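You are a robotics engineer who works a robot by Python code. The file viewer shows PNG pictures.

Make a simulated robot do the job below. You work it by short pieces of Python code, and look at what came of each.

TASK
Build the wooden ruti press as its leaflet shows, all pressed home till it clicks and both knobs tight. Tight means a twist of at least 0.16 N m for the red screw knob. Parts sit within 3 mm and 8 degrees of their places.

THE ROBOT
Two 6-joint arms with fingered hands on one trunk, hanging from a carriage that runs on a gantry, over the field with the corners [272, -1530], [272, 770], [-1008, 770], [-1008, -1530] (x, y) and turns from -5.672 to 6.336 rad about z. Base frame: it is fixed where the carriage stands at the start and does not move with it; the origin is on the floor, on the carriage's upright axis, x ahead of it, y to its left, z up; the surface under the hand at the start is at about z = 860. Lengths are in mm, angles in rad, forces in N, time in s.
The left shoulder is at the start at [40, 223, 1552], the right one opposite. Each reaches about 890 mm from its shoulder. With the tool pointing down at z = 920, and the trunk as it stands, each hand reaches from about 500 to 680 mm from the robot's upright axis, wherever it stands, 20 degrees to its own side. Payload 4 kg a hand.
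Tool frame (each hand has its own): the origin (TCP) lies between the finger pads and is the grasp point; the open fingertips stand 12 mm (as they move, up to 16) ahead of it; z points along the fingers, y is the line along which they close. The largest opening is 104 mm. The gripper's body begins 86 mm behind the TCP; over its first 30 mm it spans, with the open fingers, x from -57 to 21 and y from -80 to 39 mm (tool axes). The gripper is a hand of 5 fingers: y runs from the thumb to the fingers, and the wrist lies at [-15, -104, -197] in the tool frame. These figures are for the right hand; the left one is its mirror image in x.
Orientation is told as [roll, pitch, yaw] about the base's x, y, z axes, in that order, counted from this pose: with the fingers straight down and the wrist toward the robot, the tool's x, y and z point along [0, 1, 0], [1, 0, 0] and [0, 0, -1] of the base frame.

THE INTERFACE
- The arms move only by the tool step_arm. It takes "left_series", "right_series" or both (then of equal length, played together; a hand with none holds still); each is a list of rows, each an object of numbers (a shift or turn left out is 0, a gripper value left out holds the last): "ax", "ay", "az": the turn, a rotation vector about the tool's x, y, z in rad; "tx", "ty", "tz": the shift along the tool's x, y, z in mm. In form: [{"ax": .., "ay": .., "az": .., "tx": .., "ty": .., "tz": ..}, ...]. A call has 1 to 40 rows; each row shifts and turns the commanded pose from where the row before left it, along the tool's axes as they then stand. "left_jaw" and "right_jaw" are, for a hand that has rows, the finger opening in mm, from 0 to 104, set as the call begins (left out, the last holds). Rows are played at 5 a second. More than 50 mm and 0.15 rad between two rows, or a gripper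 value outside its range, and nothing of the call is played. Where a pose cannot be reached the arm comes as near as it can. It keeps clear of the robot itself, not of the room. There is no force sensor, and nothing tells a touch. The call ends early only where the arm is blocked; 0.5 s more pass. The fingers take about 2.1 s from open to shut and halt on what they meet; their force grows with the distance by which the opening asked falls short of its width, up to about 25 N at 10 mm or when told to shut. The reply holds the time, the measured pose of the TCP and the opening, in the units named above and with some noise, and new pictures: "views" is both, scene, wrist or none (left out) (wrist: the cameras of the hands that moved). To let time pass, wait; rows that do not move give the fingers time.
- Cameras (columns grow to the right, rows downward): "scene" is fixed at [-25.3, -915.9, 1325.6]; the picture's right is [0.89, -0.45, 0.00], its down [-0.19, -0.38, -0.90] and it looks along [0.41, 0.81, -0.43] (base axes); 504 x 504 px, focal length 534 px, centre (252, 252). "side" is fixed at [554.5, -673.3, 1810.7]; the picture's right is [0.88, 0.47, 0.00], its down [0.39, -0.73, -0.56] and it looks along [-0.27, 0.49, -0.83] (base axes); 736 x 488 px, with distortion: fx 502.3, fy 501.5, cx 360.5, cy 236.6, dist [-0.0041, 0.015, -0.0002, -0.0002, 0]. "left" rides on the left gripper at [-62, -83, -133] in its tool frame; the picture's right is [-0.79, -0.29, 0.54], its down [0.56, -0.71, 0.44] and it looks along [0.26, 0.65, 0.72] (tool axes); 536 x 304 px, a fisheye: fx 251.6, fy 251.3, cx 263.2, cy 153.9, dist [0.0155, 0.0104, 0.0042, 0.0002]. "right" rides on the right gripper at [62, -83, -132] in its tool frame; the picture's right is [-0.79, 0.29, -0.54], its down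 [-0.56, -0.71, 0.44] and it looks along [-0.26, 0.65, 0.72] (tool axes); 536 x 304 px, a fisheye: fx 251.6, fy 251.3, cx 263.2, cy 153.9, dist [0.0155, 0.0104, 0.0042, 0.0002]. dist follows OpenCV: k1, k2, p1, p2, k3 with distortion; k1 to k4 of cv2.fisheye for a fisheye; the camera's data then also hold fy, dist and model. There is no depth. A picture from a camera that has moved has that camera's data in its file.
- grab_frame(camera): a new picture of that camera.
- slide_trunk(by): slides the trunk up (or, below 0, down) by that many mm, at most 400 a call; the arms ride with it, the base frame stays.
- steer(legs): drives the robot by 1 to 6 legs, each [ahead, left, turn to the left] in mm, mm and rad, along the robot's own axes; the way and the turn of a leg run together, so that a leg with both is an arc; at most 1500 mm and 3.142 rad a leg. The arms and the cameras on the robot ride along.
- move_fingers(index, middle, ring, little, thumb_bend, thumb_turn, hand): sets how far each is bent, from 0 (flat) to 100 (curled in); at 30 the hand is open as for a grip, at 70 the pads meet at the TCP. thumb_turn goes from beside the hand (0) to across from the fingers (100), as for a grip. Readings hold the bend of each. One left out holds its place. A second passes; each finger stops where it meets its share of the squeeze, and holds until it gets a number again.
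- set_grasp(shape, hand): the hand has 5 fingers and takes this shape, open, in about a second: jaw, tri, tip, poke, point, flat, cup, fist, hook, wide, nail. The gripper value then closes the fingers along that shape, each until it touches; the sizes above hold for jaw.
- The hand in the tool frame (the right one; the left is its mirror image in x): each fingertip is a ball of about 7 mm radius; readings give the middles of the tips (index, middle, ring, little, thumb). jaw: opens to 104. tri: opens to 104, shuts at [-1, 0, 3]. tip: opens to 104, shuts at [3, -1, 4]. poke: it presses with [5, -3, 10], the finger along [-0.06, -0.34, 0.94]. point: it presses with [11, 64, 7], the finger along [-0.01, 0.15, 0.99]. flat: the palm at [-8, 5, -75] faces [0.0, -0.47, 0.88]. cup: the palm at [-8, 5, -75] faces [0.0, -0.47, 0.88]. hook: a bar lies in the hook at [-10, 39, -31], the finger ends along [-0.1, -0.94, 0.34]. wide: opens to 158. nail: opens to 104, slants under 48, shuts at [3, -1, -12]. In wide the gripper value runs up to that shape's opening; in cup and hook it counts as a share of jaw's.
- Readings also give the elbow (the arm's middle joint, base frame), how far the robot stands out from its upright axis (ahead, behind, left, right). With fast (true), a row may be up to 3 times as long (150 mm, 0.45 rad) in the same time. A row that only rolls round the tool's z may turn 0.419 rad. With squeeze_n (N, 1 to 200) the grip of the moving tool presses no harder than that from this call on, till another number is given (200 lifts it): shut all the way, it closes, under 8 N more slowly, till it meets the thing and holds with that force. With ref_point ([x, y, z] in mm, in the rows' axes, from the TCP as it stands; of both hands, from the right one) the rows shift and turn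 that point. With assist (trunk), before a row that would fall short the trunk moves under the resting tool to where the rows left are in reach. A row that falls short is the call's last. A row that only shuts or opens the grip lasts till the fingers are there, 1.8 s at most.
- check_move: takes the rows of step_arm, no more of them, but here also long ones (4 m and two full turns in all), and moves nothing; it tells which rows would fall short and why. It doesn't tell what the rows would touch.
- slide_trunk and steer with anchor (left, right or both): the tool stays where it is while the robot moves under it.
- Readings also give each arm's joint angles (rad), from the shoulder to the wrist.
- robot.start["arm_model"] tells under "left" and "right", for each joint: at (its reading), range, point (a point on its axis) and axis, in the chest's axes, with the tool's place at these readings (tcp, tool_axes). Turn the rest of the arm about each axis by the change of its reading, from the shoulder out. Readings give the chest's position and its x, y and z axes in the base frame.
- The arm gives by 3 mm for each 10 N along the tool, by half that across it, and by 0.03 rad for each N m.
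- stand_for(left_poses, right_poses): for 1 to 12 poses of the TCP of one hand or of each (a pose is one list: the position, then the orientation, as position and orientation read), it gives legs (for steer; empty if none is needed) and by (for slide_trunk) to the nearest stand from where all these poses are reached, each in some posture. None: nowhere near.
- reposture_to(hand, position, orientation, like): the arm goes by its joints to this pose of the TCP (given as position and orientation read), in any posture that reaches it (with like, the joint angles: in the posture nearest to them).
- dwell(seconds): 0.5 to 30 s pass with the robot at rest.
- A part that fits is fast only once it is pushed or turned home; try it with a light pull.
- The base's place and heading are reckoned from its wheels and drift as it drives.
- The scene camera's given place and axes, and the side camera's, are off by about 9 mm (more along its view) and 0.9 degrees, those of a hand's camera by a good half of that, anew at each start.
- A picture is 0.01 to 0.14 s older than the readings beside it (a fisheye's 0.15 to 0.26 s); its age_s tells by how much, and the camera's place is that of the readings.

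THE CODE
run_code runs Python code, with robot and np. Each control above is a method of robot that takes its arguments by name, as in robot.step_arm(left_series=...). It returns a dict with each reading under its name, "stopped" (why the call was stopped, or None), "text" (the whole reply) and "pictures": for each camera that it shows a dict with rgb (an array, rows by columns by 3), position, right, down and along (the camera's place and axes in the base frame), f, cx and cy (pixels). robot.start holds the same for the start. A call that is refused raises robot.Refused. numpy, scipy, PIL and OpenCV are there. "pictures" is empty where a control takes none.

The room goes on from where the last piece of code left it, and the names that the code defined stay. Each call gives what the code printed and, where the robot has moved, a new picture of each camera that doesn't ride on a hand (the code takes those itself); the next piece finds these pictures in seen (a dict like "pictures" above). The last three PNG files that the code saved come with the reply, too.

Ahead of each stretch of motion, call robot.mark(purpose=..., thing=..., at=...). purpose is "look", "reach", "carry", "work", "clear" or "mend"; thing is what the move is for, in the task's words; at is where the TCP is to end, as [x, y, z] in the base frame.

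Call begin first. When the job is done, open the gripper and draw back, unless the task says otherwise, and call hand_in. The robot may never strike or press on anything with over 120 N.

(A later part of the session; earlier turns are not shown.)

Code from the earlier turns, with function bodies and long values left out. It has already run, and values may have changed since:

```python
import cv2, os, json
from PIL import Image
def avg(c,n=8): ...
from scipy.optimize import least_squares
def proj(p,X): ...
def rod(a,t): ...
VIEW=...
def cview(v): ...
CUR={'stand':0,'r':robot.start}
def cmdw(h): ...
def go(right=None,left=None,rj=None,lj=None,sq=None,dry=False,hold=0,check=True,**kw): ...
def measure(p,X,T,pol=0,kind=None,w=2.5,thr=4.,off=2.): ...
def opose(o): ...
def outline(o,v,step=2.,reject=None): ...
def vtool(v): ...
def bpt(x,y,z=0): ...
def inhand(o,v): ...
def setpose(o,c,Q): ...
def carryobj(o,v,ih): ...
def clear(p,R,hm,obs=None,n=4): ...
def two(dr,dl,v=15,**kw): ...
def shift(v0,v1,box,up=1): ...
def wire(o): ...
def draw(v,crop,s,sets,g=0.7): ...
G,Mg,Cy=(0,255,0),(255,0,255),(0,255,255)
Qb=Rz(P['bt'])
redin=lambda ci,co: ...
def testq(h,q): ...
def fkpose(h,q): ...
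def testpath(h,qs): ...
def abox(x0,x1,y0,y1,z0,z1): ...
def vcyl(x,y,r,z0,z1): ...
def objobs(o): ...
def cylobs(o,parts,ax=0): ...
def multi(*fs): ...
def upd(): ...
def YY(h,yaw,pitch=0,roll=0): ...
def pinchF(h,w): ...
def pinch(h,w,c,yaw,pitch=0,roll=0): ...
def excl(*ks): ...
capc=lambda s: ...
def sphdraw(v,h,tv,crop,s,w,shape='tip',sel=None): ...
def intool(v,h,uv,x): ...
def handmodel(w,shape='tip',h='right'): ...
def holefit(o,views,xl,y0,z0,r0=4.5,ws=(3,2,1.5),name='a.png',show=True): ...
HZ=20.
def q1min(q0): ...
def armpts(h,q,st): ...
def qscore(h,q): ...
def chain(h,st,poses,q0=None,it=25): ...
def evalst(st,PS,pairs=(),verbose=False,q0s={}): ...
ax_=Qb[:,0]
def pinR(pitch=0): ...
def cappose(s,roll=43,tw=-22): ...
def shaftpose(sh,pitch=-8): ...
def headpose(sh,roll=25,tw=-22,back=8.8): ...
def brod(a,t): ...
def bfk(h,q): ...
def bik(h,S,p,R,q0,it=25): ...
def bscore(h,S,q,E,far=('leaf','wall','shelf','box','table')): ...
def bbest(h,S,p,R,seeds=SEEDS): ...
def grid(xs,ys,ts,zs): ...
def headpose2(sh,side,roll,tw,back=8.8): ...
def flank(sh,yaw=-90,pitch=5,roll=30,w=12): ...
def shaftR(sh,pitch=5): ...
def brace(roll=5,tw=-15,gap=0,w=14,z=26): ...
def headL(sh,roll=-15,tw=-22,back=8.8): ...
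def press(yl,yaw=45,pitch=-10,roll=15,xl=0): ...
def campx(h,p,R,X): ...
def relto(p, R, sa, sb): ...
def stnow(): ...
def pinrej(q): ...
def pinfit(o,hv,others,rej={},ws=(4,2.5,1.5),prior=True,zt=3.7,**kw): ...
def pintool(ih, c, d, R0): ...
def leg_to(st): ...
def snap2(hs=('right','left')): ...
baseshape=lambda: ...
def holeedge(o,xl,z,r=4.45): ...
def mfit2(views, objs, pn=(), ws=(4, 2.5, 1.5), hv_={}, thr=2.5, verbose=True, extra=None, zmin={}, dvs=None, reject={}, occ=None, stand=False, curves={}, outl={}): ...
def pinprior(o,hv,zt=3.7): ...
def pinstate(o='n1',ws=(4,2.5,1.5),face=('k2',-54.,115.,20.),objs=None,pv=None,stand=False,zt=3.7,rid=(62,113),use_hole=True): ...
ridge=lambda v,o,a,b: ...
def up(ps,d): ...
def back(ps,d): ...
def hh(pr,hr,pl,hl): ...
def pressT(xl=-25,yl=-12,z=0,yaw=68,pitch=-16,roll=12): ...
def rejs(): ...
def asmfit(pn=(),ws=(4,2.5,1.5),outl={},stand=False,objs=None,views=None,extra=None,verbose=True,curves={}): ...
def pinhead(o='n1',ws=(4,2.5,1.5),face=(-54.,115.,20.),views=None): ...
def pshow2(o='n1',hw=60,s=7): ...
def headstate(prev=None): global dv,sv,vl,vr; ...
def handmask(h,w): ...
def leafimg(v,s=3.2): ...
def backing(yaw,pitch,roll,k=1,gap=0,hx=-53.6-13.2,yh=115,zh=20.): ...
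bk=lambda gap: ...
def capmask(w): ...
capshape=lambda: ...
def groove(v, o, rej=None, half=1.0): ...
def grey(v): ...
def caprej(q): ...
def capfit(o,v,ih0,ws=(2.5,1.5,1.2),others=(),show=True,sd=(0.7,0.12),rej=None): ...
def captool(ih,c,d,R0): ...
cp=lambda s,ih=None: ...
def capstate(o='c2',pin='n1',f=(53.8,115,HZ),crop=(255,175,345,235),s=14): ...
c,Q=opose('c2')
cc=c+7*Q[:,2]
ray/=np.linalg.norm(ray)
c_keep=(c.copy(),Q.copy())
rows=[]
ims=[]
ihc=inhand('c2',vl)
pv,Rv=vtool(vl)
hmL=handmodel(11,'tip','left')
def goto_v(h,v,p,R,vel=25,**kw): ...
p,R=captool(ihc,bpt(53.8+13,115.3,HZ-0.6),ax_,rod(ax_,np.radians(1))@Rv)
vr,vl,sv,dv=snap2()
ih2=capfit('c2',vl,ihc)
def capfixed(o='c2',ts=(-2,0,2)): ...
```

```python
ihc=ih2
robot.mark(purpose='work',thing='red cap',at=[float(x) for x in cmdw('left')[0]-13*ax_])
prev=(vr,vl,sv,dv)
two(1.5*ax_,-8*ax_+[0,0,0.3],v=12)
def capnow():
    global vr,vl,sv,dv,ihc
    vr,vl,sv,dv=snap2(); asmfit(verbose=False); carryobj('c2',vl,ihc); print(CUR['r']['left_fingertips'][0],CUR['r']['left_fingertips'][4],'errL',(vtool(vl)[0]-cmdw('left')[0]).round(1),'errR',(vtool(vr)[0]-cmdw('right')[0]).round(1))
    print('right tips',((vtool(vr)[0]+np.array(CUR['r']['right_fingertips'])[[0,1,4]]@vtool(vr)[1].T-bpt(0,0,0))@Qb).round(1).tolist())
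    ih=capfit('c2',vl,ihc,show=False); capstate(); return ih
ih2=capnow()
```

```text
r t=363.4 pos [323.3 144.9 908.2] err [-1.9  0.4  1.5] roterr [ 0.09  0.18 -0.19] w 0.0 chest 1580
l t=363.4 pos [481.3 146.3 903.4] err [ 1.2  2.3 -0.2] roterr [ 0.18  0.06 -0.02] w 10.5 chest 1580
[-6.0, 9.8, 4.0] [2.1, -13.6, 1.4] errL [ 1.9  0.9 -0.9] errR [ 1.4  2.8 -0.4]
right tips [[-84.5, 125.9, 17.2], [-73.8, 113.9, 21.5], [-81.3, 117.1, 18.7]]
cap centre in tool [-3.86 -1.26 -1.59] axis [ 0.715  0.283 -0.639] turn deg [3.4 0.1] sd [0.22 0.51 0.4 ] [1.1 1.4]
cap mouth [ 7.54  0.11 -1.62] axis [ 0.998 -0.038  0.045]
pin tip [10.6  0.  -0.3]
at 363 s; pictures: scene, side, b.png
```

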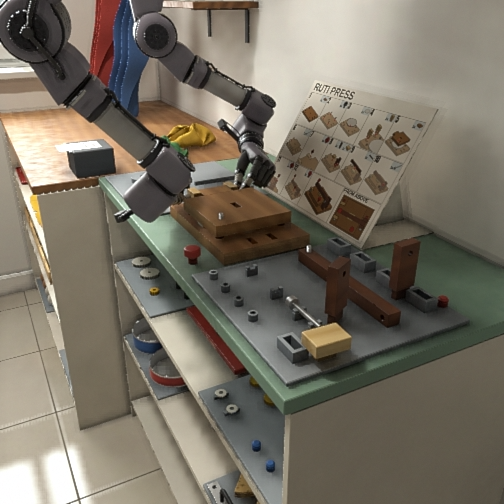

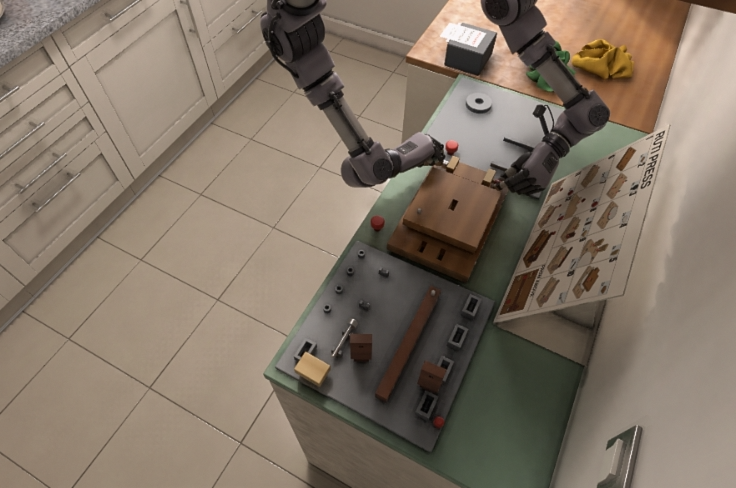

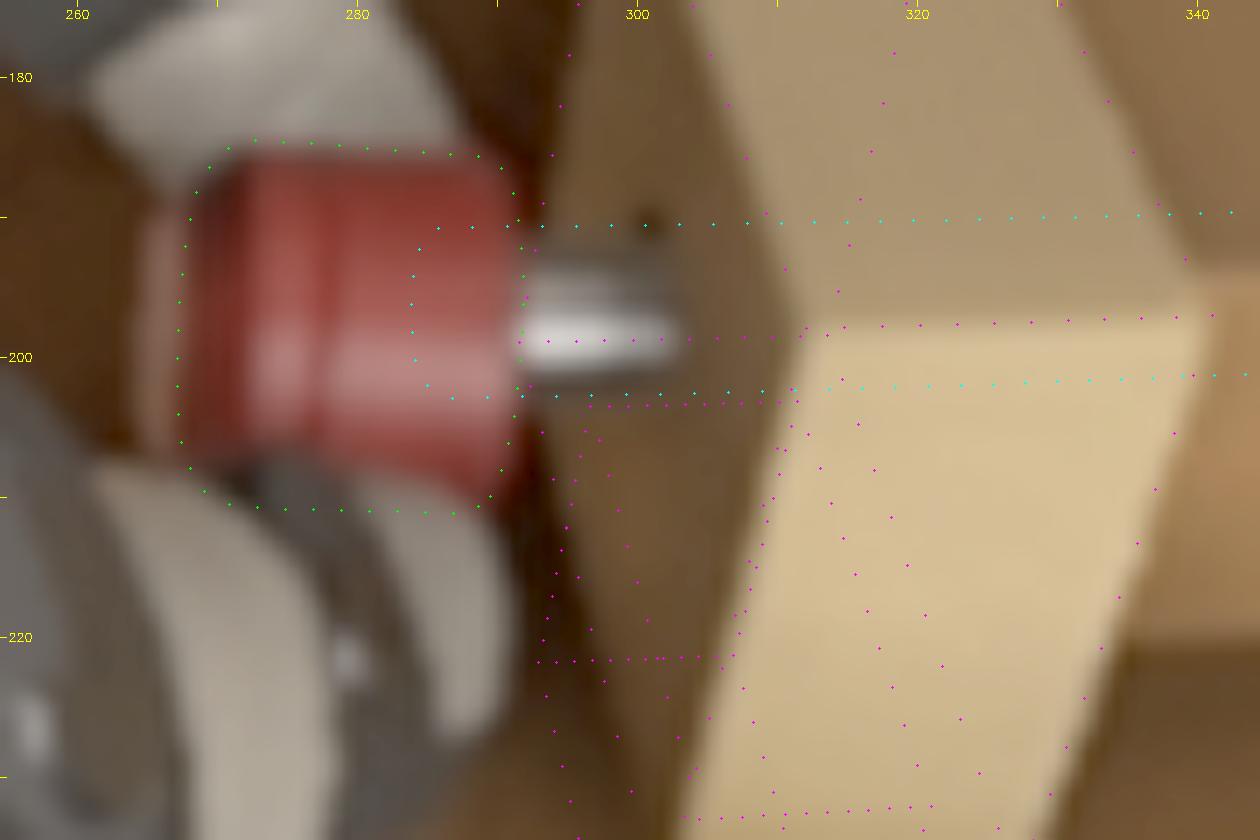

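```python
ihc=ih2
two(1.5*ax_,-5*ax_,v=10)
ih2=capnow()
```

```text
r t=364.5 pos [326.1 144.4 907.6] err [-0.6 -0.1  0.9] roterr [-0.09  0.18 -0.11] w 0.0 chest 1580
l t=364.5 pos [476.9 145.4 904.3] err [1.8 1.5 0.7] roterr [ 0.19 -0.17  0.15] w 10.4 chest 1580
[-6.0, 9.8, 4.0] [2.1, -13.6, 1.4] errL [ 0.5  0.2 -0.4] errR [ 1.9  3.  -0.4]
right tips [[-82.5, 126.0, 17.2], [-71.8, 114.0, 21.5], [-79.3, 117.2, 18.7]]
cap centre in tool [-3.32 -0.96 -1.64] axis [ 0.661  0.263 -0.703] turn deg [-1.1 -4.8] sd [0.23 0.51 0.41] [1.1 1.3]
cap mouth [ 1.68 -1.24 -2.01] axis [0.993 0.001 0.121]
pin tip [10.6  0.  -0.3]
at 364 s; pictures: scene, side, b.png
```

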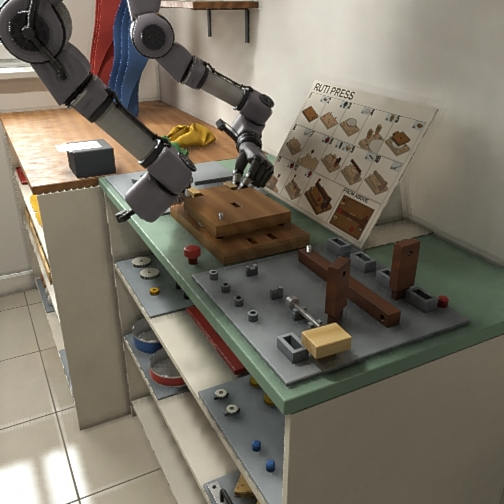

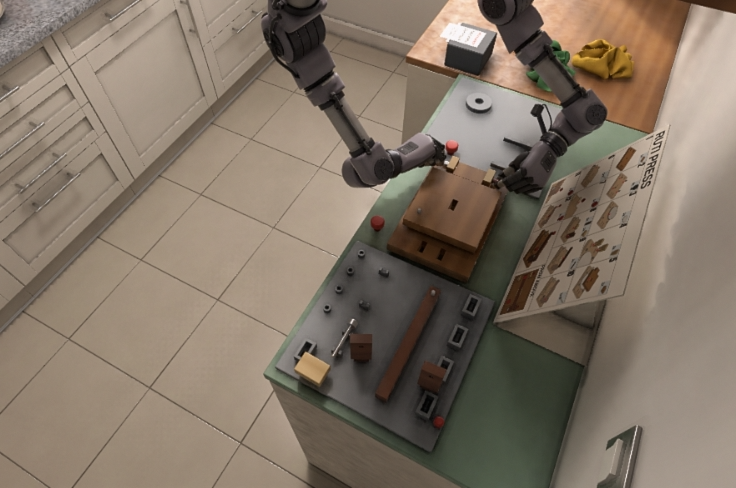

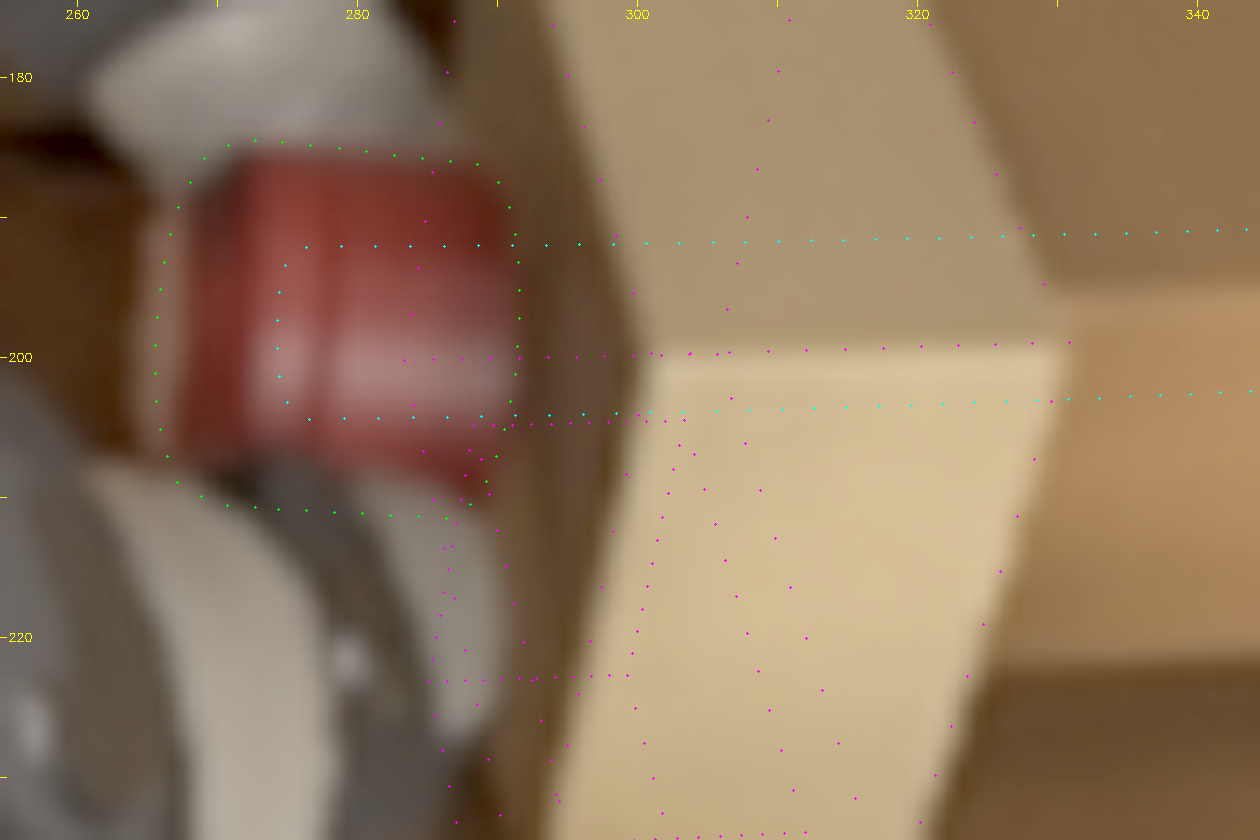

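```python
print(CUR['r']['right_fingertips'])
ims=[]
for v in ('L181','L182','L183',vl):
    u=proj(cview(v),bpt(-64,115,20)); cr=(int(u[0])-25,int(u[1])-32,int(u[0])+35,int(u[1])+28)
    ims.append(draw(v,cr,11,[(outline('n1',v,step=2)()[0],Cy),(wire('k2'),Mg)],g=0.55))
Image.fromarray(np.vstack([np.hstack(ims[:2]),np.hstack(ims[2:])])).save('a.png')
ims=[]
for v in ('D180','D182',dv,'S180','S182',sv):
    u=proj(cview(v),bpt(-64,115,20)); cr=(int(u[0])-16,int(u[1])-14,int(u[0])+16,int(u[1])+14)
    ims.append(draw(v,cr,16,[(outline('n1',v,step=1.5)()[0],Cy)],g=0.6))
Image.fromarray(np.vstack([np.hstack(ims[:3]),np.hstack(ims[3:])])).save('b.png')
```

```text
[[5.9, 5.1, 4.3], [-10.0, 0.7, 1.8], [-26.8, -3.8, -66.2], [-43.4, -7.0, -69.8], [-1.4, -0.1, 1.1]]
at 364 s; pictures: a.png, b.png
```

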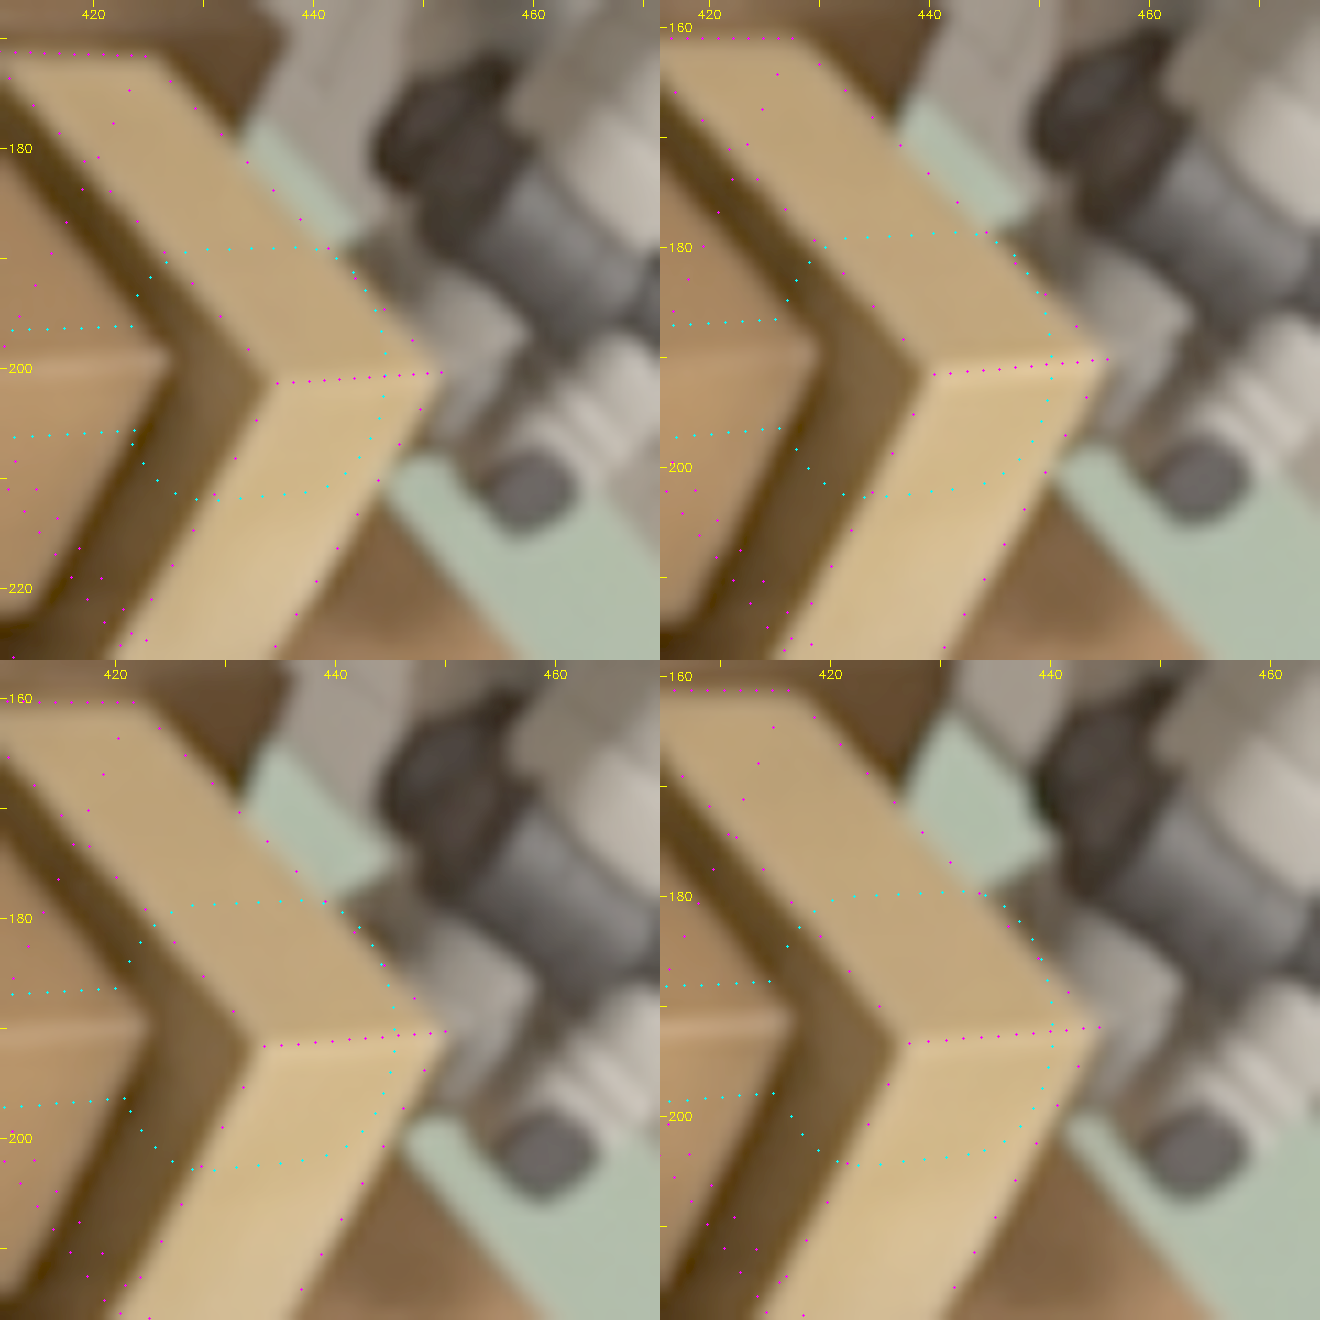

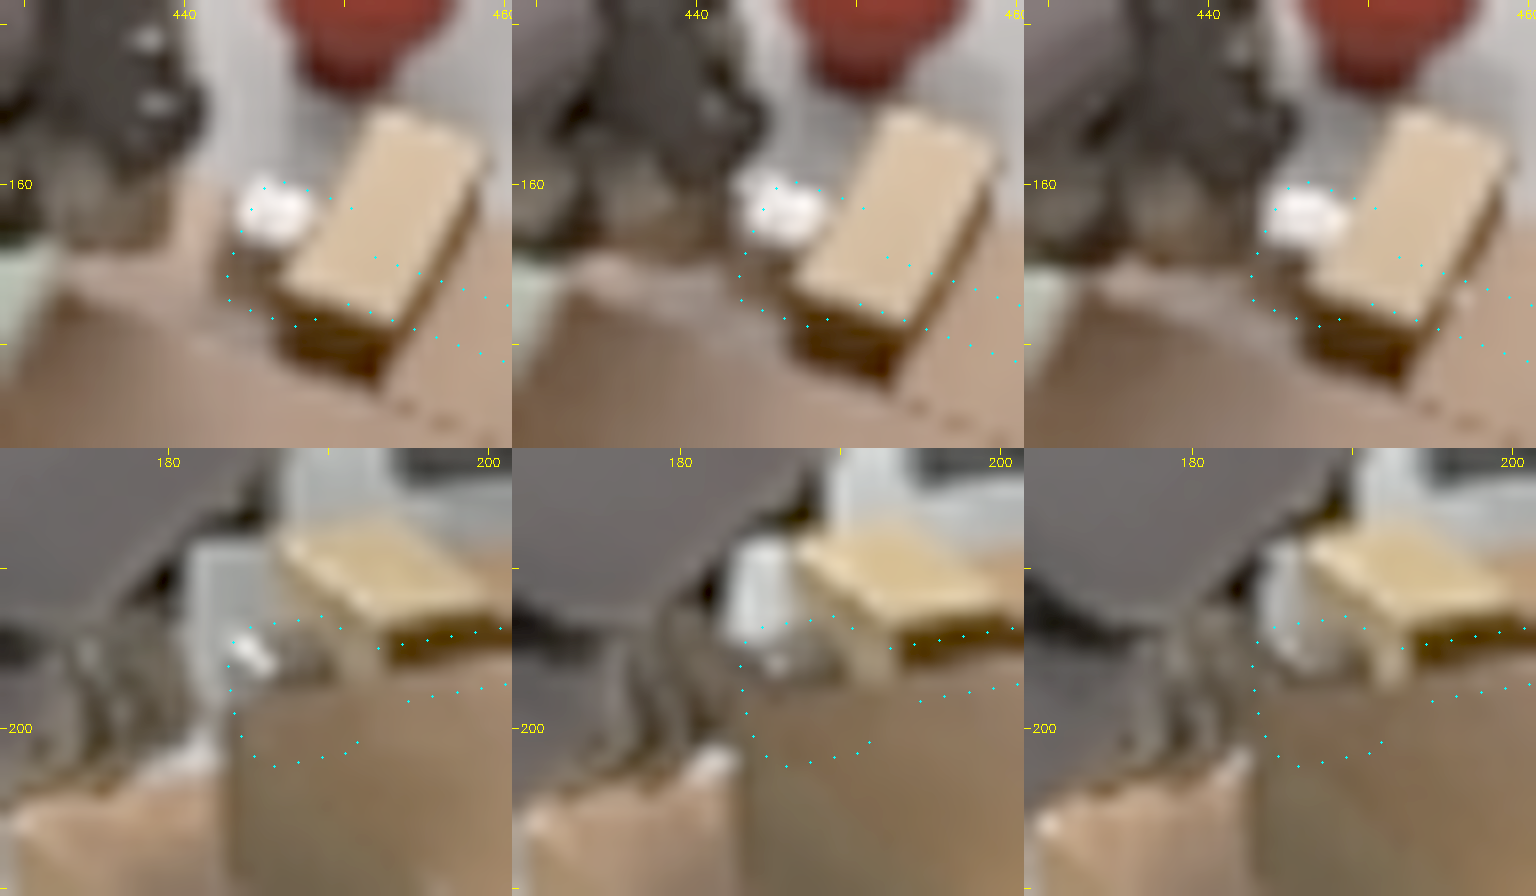

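```python
ihc=ih2
n0L=cmdw('left'); n0R=cmdw('right'); prev=(vr,vl,sv,dv)
two(5*ax_,-6.5*ax_,v=10,hold=1)
ih2=capnow()
print('scene shift',shift(prev[2],sv,(215,240,300,268)),'side',shift(prev[3],dv,(385,235,480,285)))
```

```text
r t=365.6 pos [327.6 145.  907.1] err [-4.1  0.4  0.4] roterr [ 0.12  0.31 -0.02] w 0.0 chest 1579
l t=365.6 pos [476.1 144.6 904.3] err [7.5 0.7 0.7] roterr [ 0.33 -0.47  0.52] w 10.1 chest 1579
[-6.2, 8.9, 3.9] [2.9, -11.2, 1.4] errL [ 6.7 -0.2  0.2] errR [-1.9  2.8 -0.4]
right tips [[-81.4, 125.9, 17.2], [-70.5, 113.4, 20.8], [-78.7, 116.6, 18.4]]
cap centre in tool [-2.49 -0.19 -1.97] axis [ 0.662  0.311 -0.682] turn deg [2.8 0.9] sd [0.25 0.54 0.42] [1.2 1.6]
cap mouth [ 2.35 -1.88 -1.58] axis [ 0.991 -0.041  0.124]
pin tip [10.6  0.  -0.3]
scene shift [ 0.01 -0.02  1.01 -0.46] side [ 0.02  0.02  1.   -0.11]
at 366 s; pictures: scene, side, b.png
```

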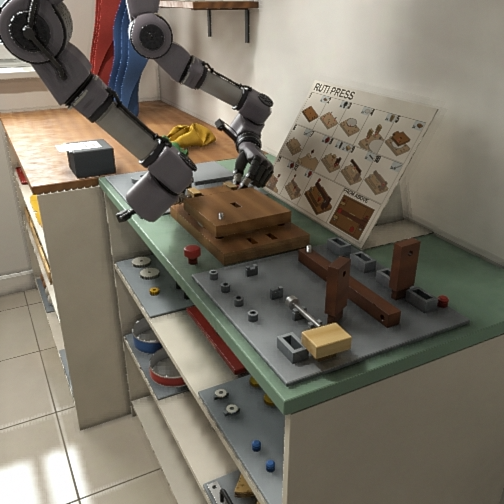

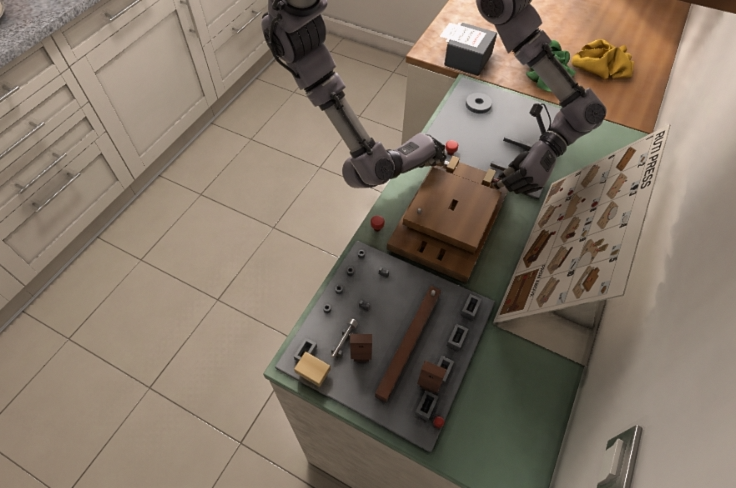

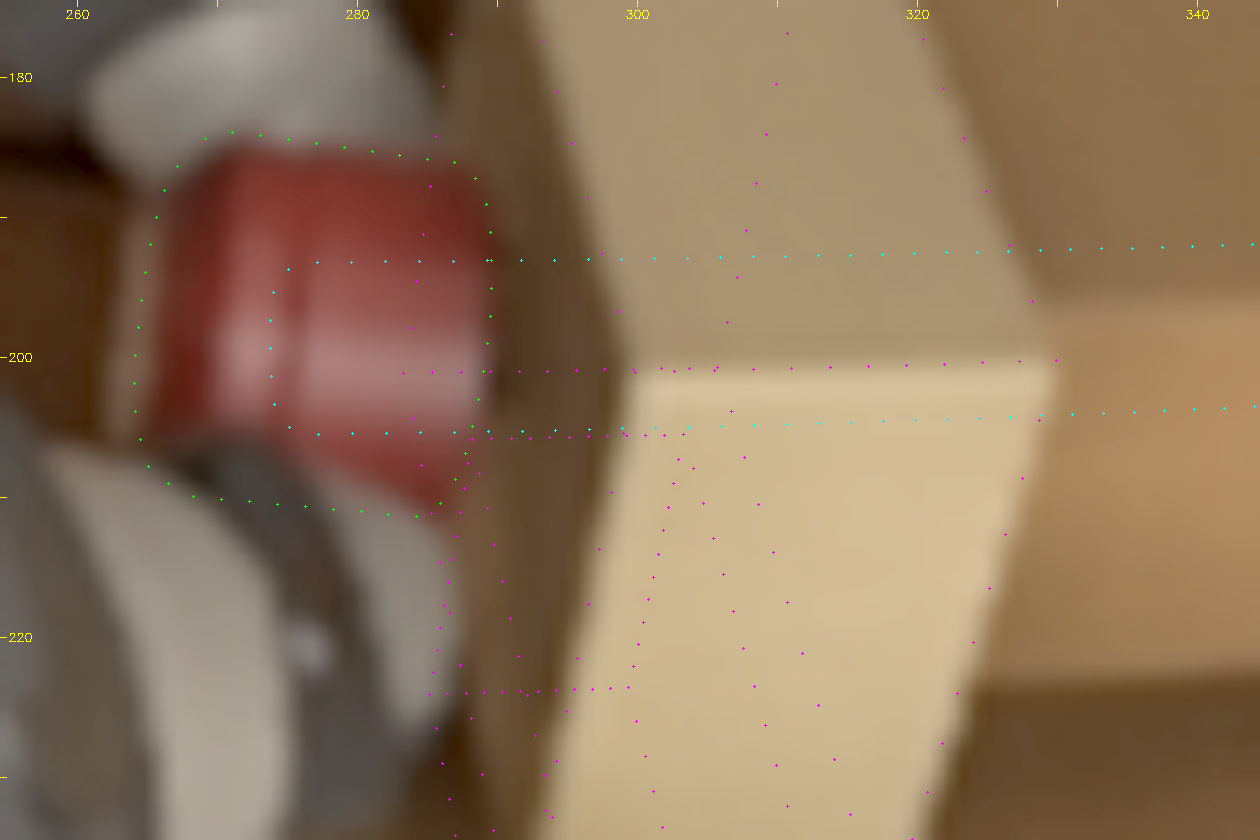

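```python
pv,Rv=vtool(vl); print('tips',((pv+np.array(CUR['r']['left_fingertips'])[[0,4]]@Rv.T-bpt(53.8,115,0))@Qb).round(1))
robot.mark(purpose='work',thing='red cap',at=[float(x) for x in n0L[0]+19*ax_])
cL,CL=cmdw('left'); cR,CR=cmdw('right')
go(left=[(n0L[0]-0.8*ax_+[0,0.6,0.3],CL,15)],right=[(cR-2.5*ax_,CR,15)])
go(left=[(n0L[0]+[0,1.6,1.0],CL,5)],lj=18.5,hold=1)
print(CUR['r']['left_fingertips'])
vr,vl,sv,dv=snap2(); asmfit(verbose=False)
setpose('c2',bpt(53.8+2.3,115,HZ-0.5),Qb@rod([0,1,0],np.pi/2)); capstate()
pv,Rv=vtool(vl); print('tips',((pv+np.array(CUR['r']['left_fingertips'])[[0,4]]@Rv.T-bpt(53.8,115,0))@Qb).round(1),(pv-cmdw('left')[0]).round(1))
```

```text
tips [[  6.9 -12.9  20.1]
 [ 10.4   7.   10.8]]
r t=366.5 pos [327.4 144.7 907. ] err [-1.8  0.1  0.3] roterr [ 0.12  0.31 -0.02] w 0.0 chest 1579
l t=366.5 pos [476.3 144.9 904.3] err [2.  0.4 0.4] roterr [ 0.17 -0.11  0.37] w 10.1 chest 1579
l t=368.2 pos [475.9 147.6 903.9] err [ 0.8  2.1 -0.7] roterr [0.18 0.06 0.04] w 20.8 chest 1579
[[-8.0, 13.9, 4.0], [10.3, -2.1, -59.0], [27.7, -4.0, -65.8], [43.6, -7.3, -71.3], [2.2, -15.4, 1.1]]
solution.py:74: UserWarning: Gimbal lock detected. Setting third angle to zero since it is not possible to uniquely determine all angles.
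cap mouth [ 2.3 -0.  -0.5] axis [1. 0. 0.]
pin tip [10.6  0.  -0.3]
tips [[  6.1 -15.2  22. ]
 [  8.5  13.4  10. ]] [-0.4  0.5 -1.3]
at 368 s; pictures: scene, side, b.png
```

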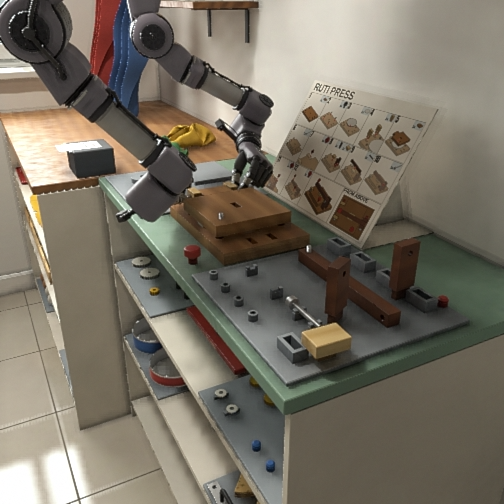

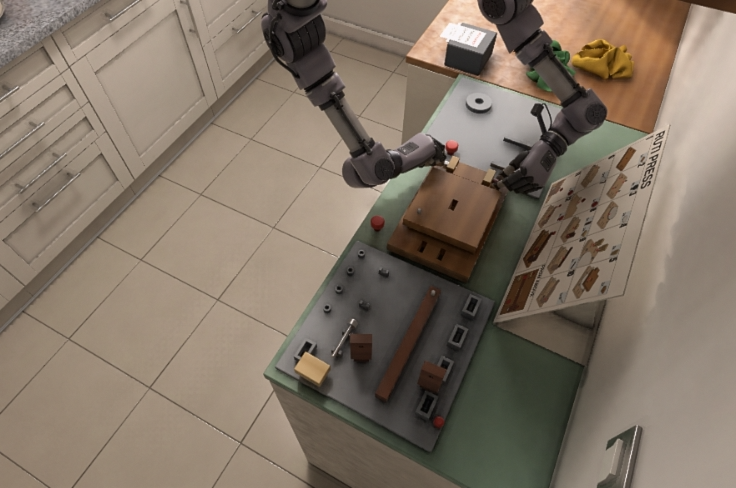

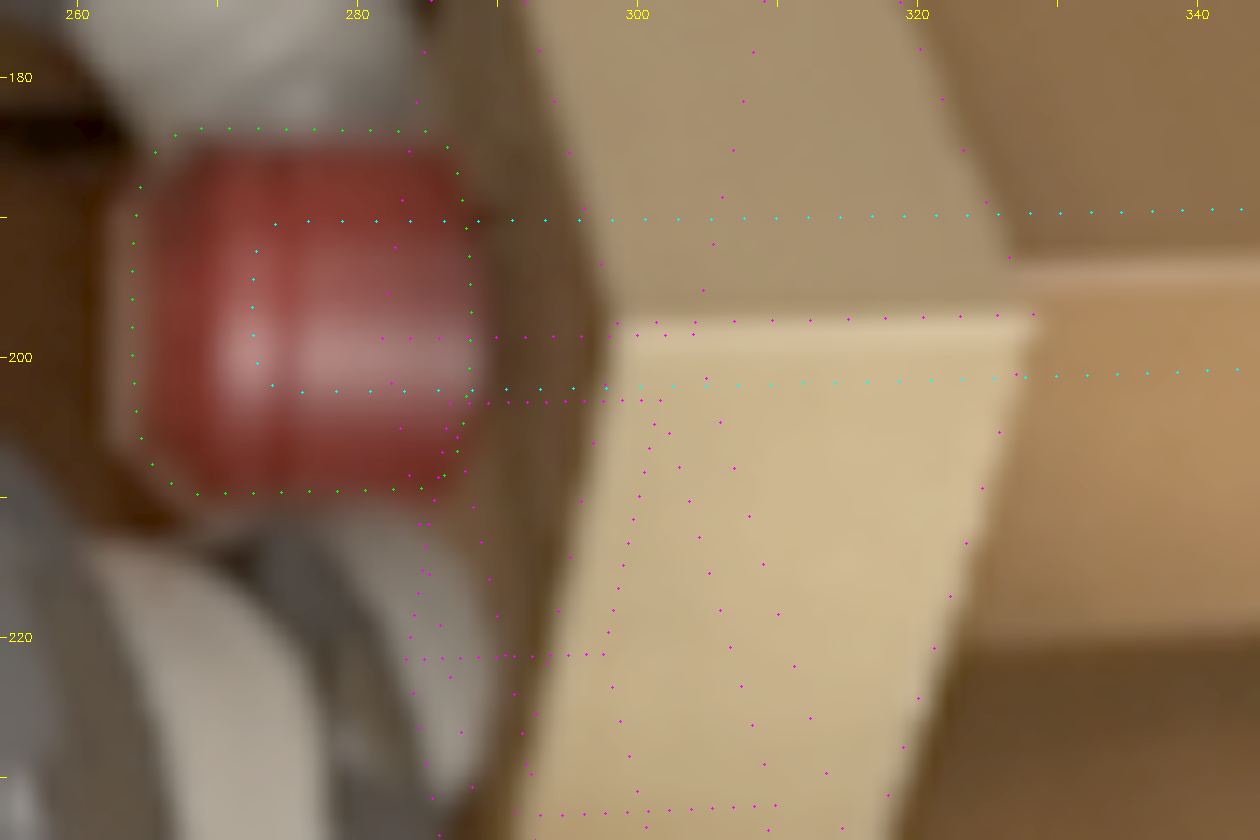

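```python
cL,CL=cmdw('left'); pv,Rv=vtool(vl); eL=pv-cL
pidx=bpt(53.8+27,115,HZ)-Rv@np.array([-5.9,6,4.3])
print(pidx,clear(pidx,Rv,handmodel(0,'tip','left'),n=5))
go(left=[(cL+20*ax_+[0,0,0.8],CL,50)])
go(left=[(pidx-eL,CL,15)],lj=0,sq=25,hold=1)
print(CUR['r']['left_fingertips'])
vr,vl,sv,dv=snap2(); asmfit(verbose=False)
def capax(o='c2',f=(53.8,115,HZ),rej=None,ws=(2.5,1.5)):
    # cap on the pin: only its place along the axis and a little across
    x=np.array([((opose(o)[0]-bpt(*f))@Qb)[0],0,-0.4]); Q=Qb@rod([0,1,0],np.pi/2-1e-3)
    put=lambda x:setpose(o,bpt(*f)+Qb@x,Q)
    for w in ws:
        put(x); fn=outline(o,vl,step=1.2,reject=rej); ok,e,n=measure(grey(vl),*fn(),0,None,w,2.5); gf,GE=groove(vl,o,rej)
        def res(x):
            put(x); r=((proj(cview(vl),fn()[0])-e)*n).sum(1)[ok]/0.45; return np.r_[np.sign(r)*1.5*np.sqrt(np.log1p((r/1.5)**2)),gf(),x[1]/0.15,(x[2]+0.4)/0.15]
        x=least_squares(res,x).x
    put(x); print('cap mouth',x.round(2)); return x
u=proj(cview(vl),opose('c2')[0]); print(u)
capax(rej=lambda q:q[0]<u[0]-17)
capstate(crop=(262,172,352,232))
pv,Rv=vtool(vl); print('tips',((pv+np.array(CUR['r']['left_fingertips'])[[0,4]]@Rv.T-bpt(53.8,115,0))@Qb).round(1),(pv-cmdw('left')[0]).round(1))
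```

```text
[496.075 154.189 904.818] {'base': 5.5, 'pin1': 10.2, 'lid': 16.8, 'k1': 19.8, 'leaf': 25.8}
l t=369.3 pos [495.6 147.4 905.5] err [0.5 1.6 0.1] roterr [0.07 0.03 0.04] w 18.0 chest 1579
l t=371.2 pos [497.2 155.4 905.6] err [ 0.8  1.7 -0.5] roterr [0.18 0.06 0.04] w 0.0 chest 1579
[[-3.6, -12.0, -1.9], [9.6, -2.6, -52.7], [26.3, -6.0, -63.4], [42.2, -9.0, -68.1], [4.8, 5.6, -3.0]]
[314.306 190.221]
cap mouth [ 3.87  0.29 -0.68]
cap mouth [ 3.87  0.29 -0.68] axis [ 1.    -0.     0.001]
pin tip [10.6  0.  -0.3]
tips [[28.4 18.5 17.8]
 [39.6  2.5 17.3]] [-0.2  0.  -1.8]
at 377 s; pictures: scene, side, b.png
```

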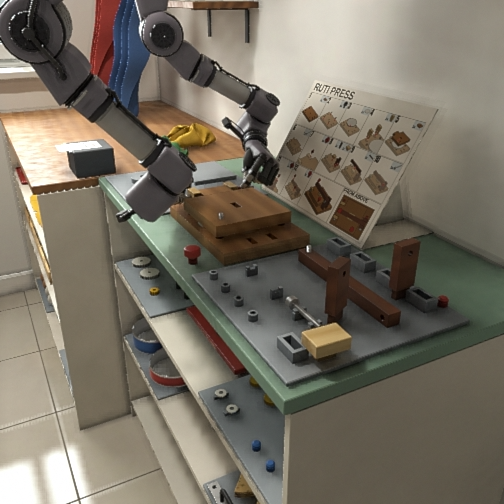

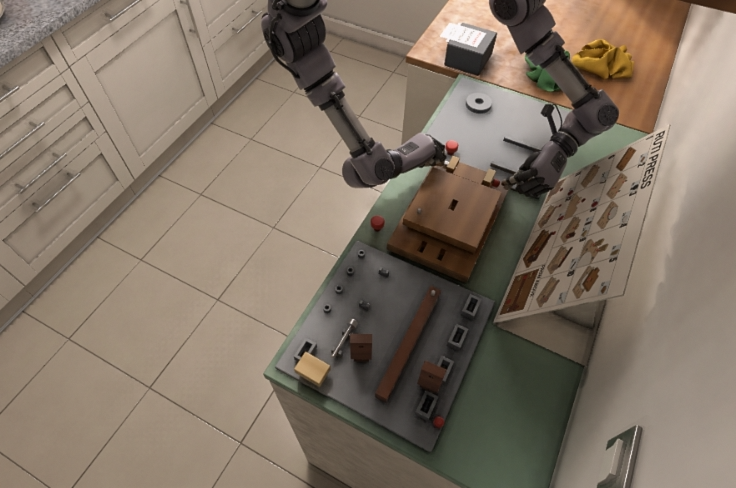

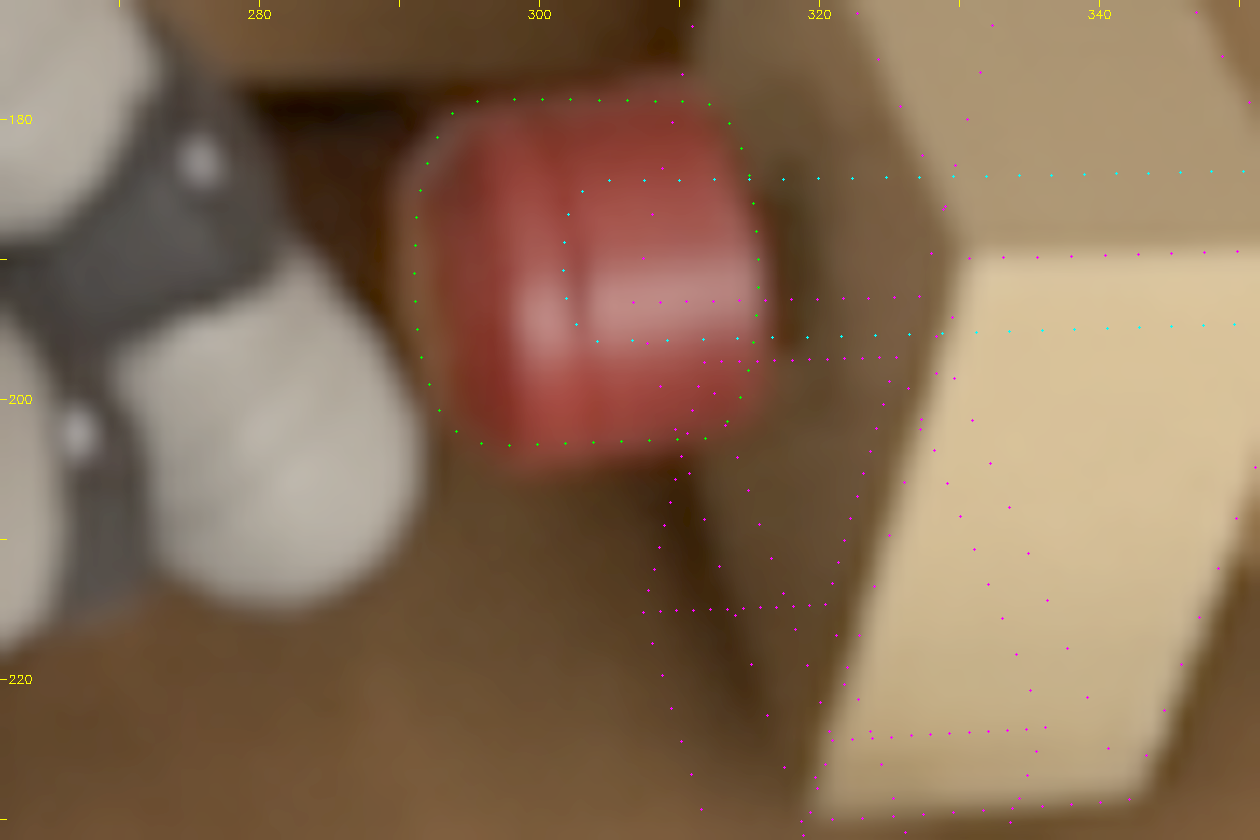

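```python
c=robot.check_move(left_series=[{}]); print(c['text']); print(CUR['r']['left_position'])
print(proj(cview(vl),pv+np.array(CUR['r']['left_fingertips'])[[0,4]]@Rv.T))
a=robot.grab_frame(camera='left'); print(a['text'][:300])
vr,vl,sv,dv=snap2(); asmfit(verbose=False)
Image.fromarray(draw(vl,(200,140,360,240),8,[(outline('c2',vl,step=2)()[0],G)],g=0.6)).save('a.png')
```

```text
every row is in reach
left fingertips at the last pose, as now bent (base frame): [[491.0, 158.0, 907.0], [532.0, 175.0, 933.0], [548.0, 181.0, 927.0], [563.0, 186.0, 920.0], [500.0, 152.0, 904.0]]
[496.0, 153.7, 905.6]
[[280.66  211.489]
 [261.06  195.451]]
taken
at 386 s; pictures: scene, side, a.png
```

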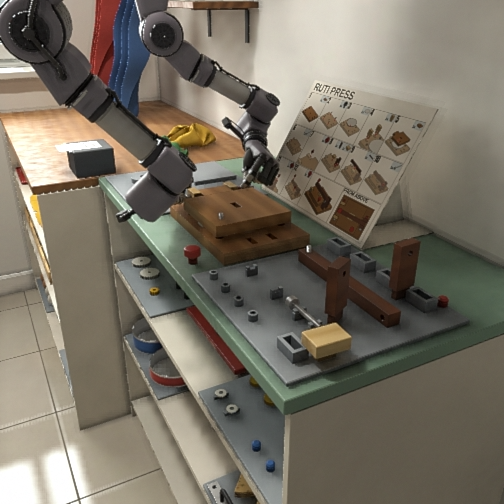

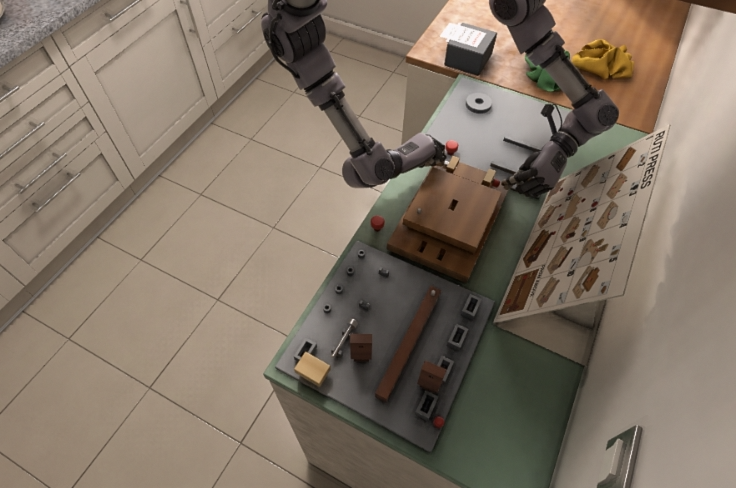

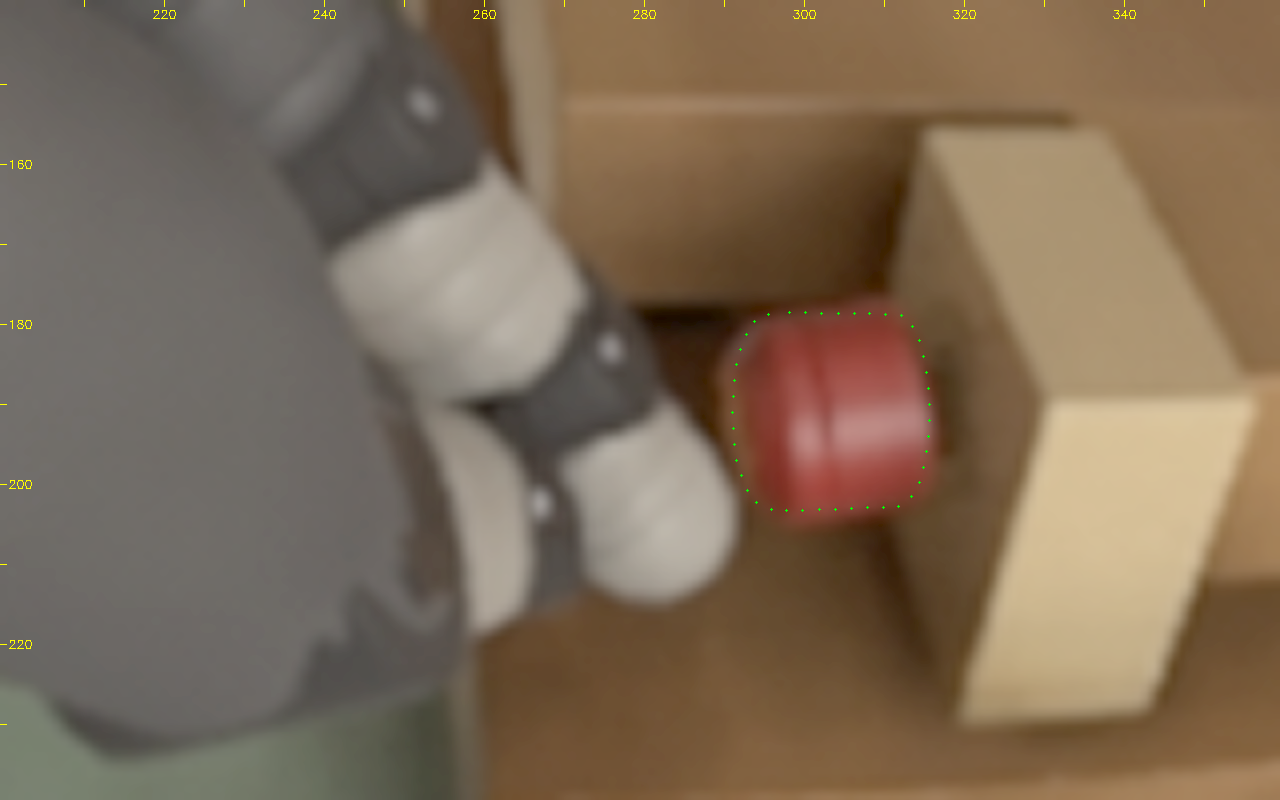

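```python
go(left=[(cmdw('left')[0]+Qb@[0,3.3,0],cmdw('left')[1],8)],lj=6,sq=200,hold=1)
vr,vl,sv,dv=snap2(); asmfit(verbose=False)
print(CUR['r']['left_fingertips'])
pv,Rv=vtool(vl); print('tips',((pv+np.array(CUR['r']['left_fingertips'])[[0,4]]@Rv.T-bpt(53.8,115,0))@Qb).round(1),(pv-cmdw('left')[0]).round(1))
print(proj(cview(vl),pv+np.array(CUR['r']['left_fingertips'])[[0,4]]@Rv.T))
Image.fromarray(draw(vl,(200,140,360,240),8,[(outline('c2',vl,step=2)()[0],G),(pv+np.array(CUR['r']['left_fingertips'])[[0,4]]@Rv.T,Mg)],g=0.6)).save('a.png')
```

```text
l t=389.2 pos [496.9 157.4 905.7] err [ 0.4  0.4 -0.4] roterr [0.18 0.06 0.04] w 4.3 chest 1579
[[-6.4, 10.1, 5.2], [10.0, -3.8, -47.5], [26.0, -6.3, -55.7], [41.4, -9.6, -62.1], [0.1, -10.7, 3.0]]
tips [[27.5 -1.  21.7]
 [28.7 19.3 13.7]] [ 0.   0.4 -0.3]
[[278.388 185.547]
 [279.072 214.513]]
at 389 s; pictures: scene, side, a.png
```

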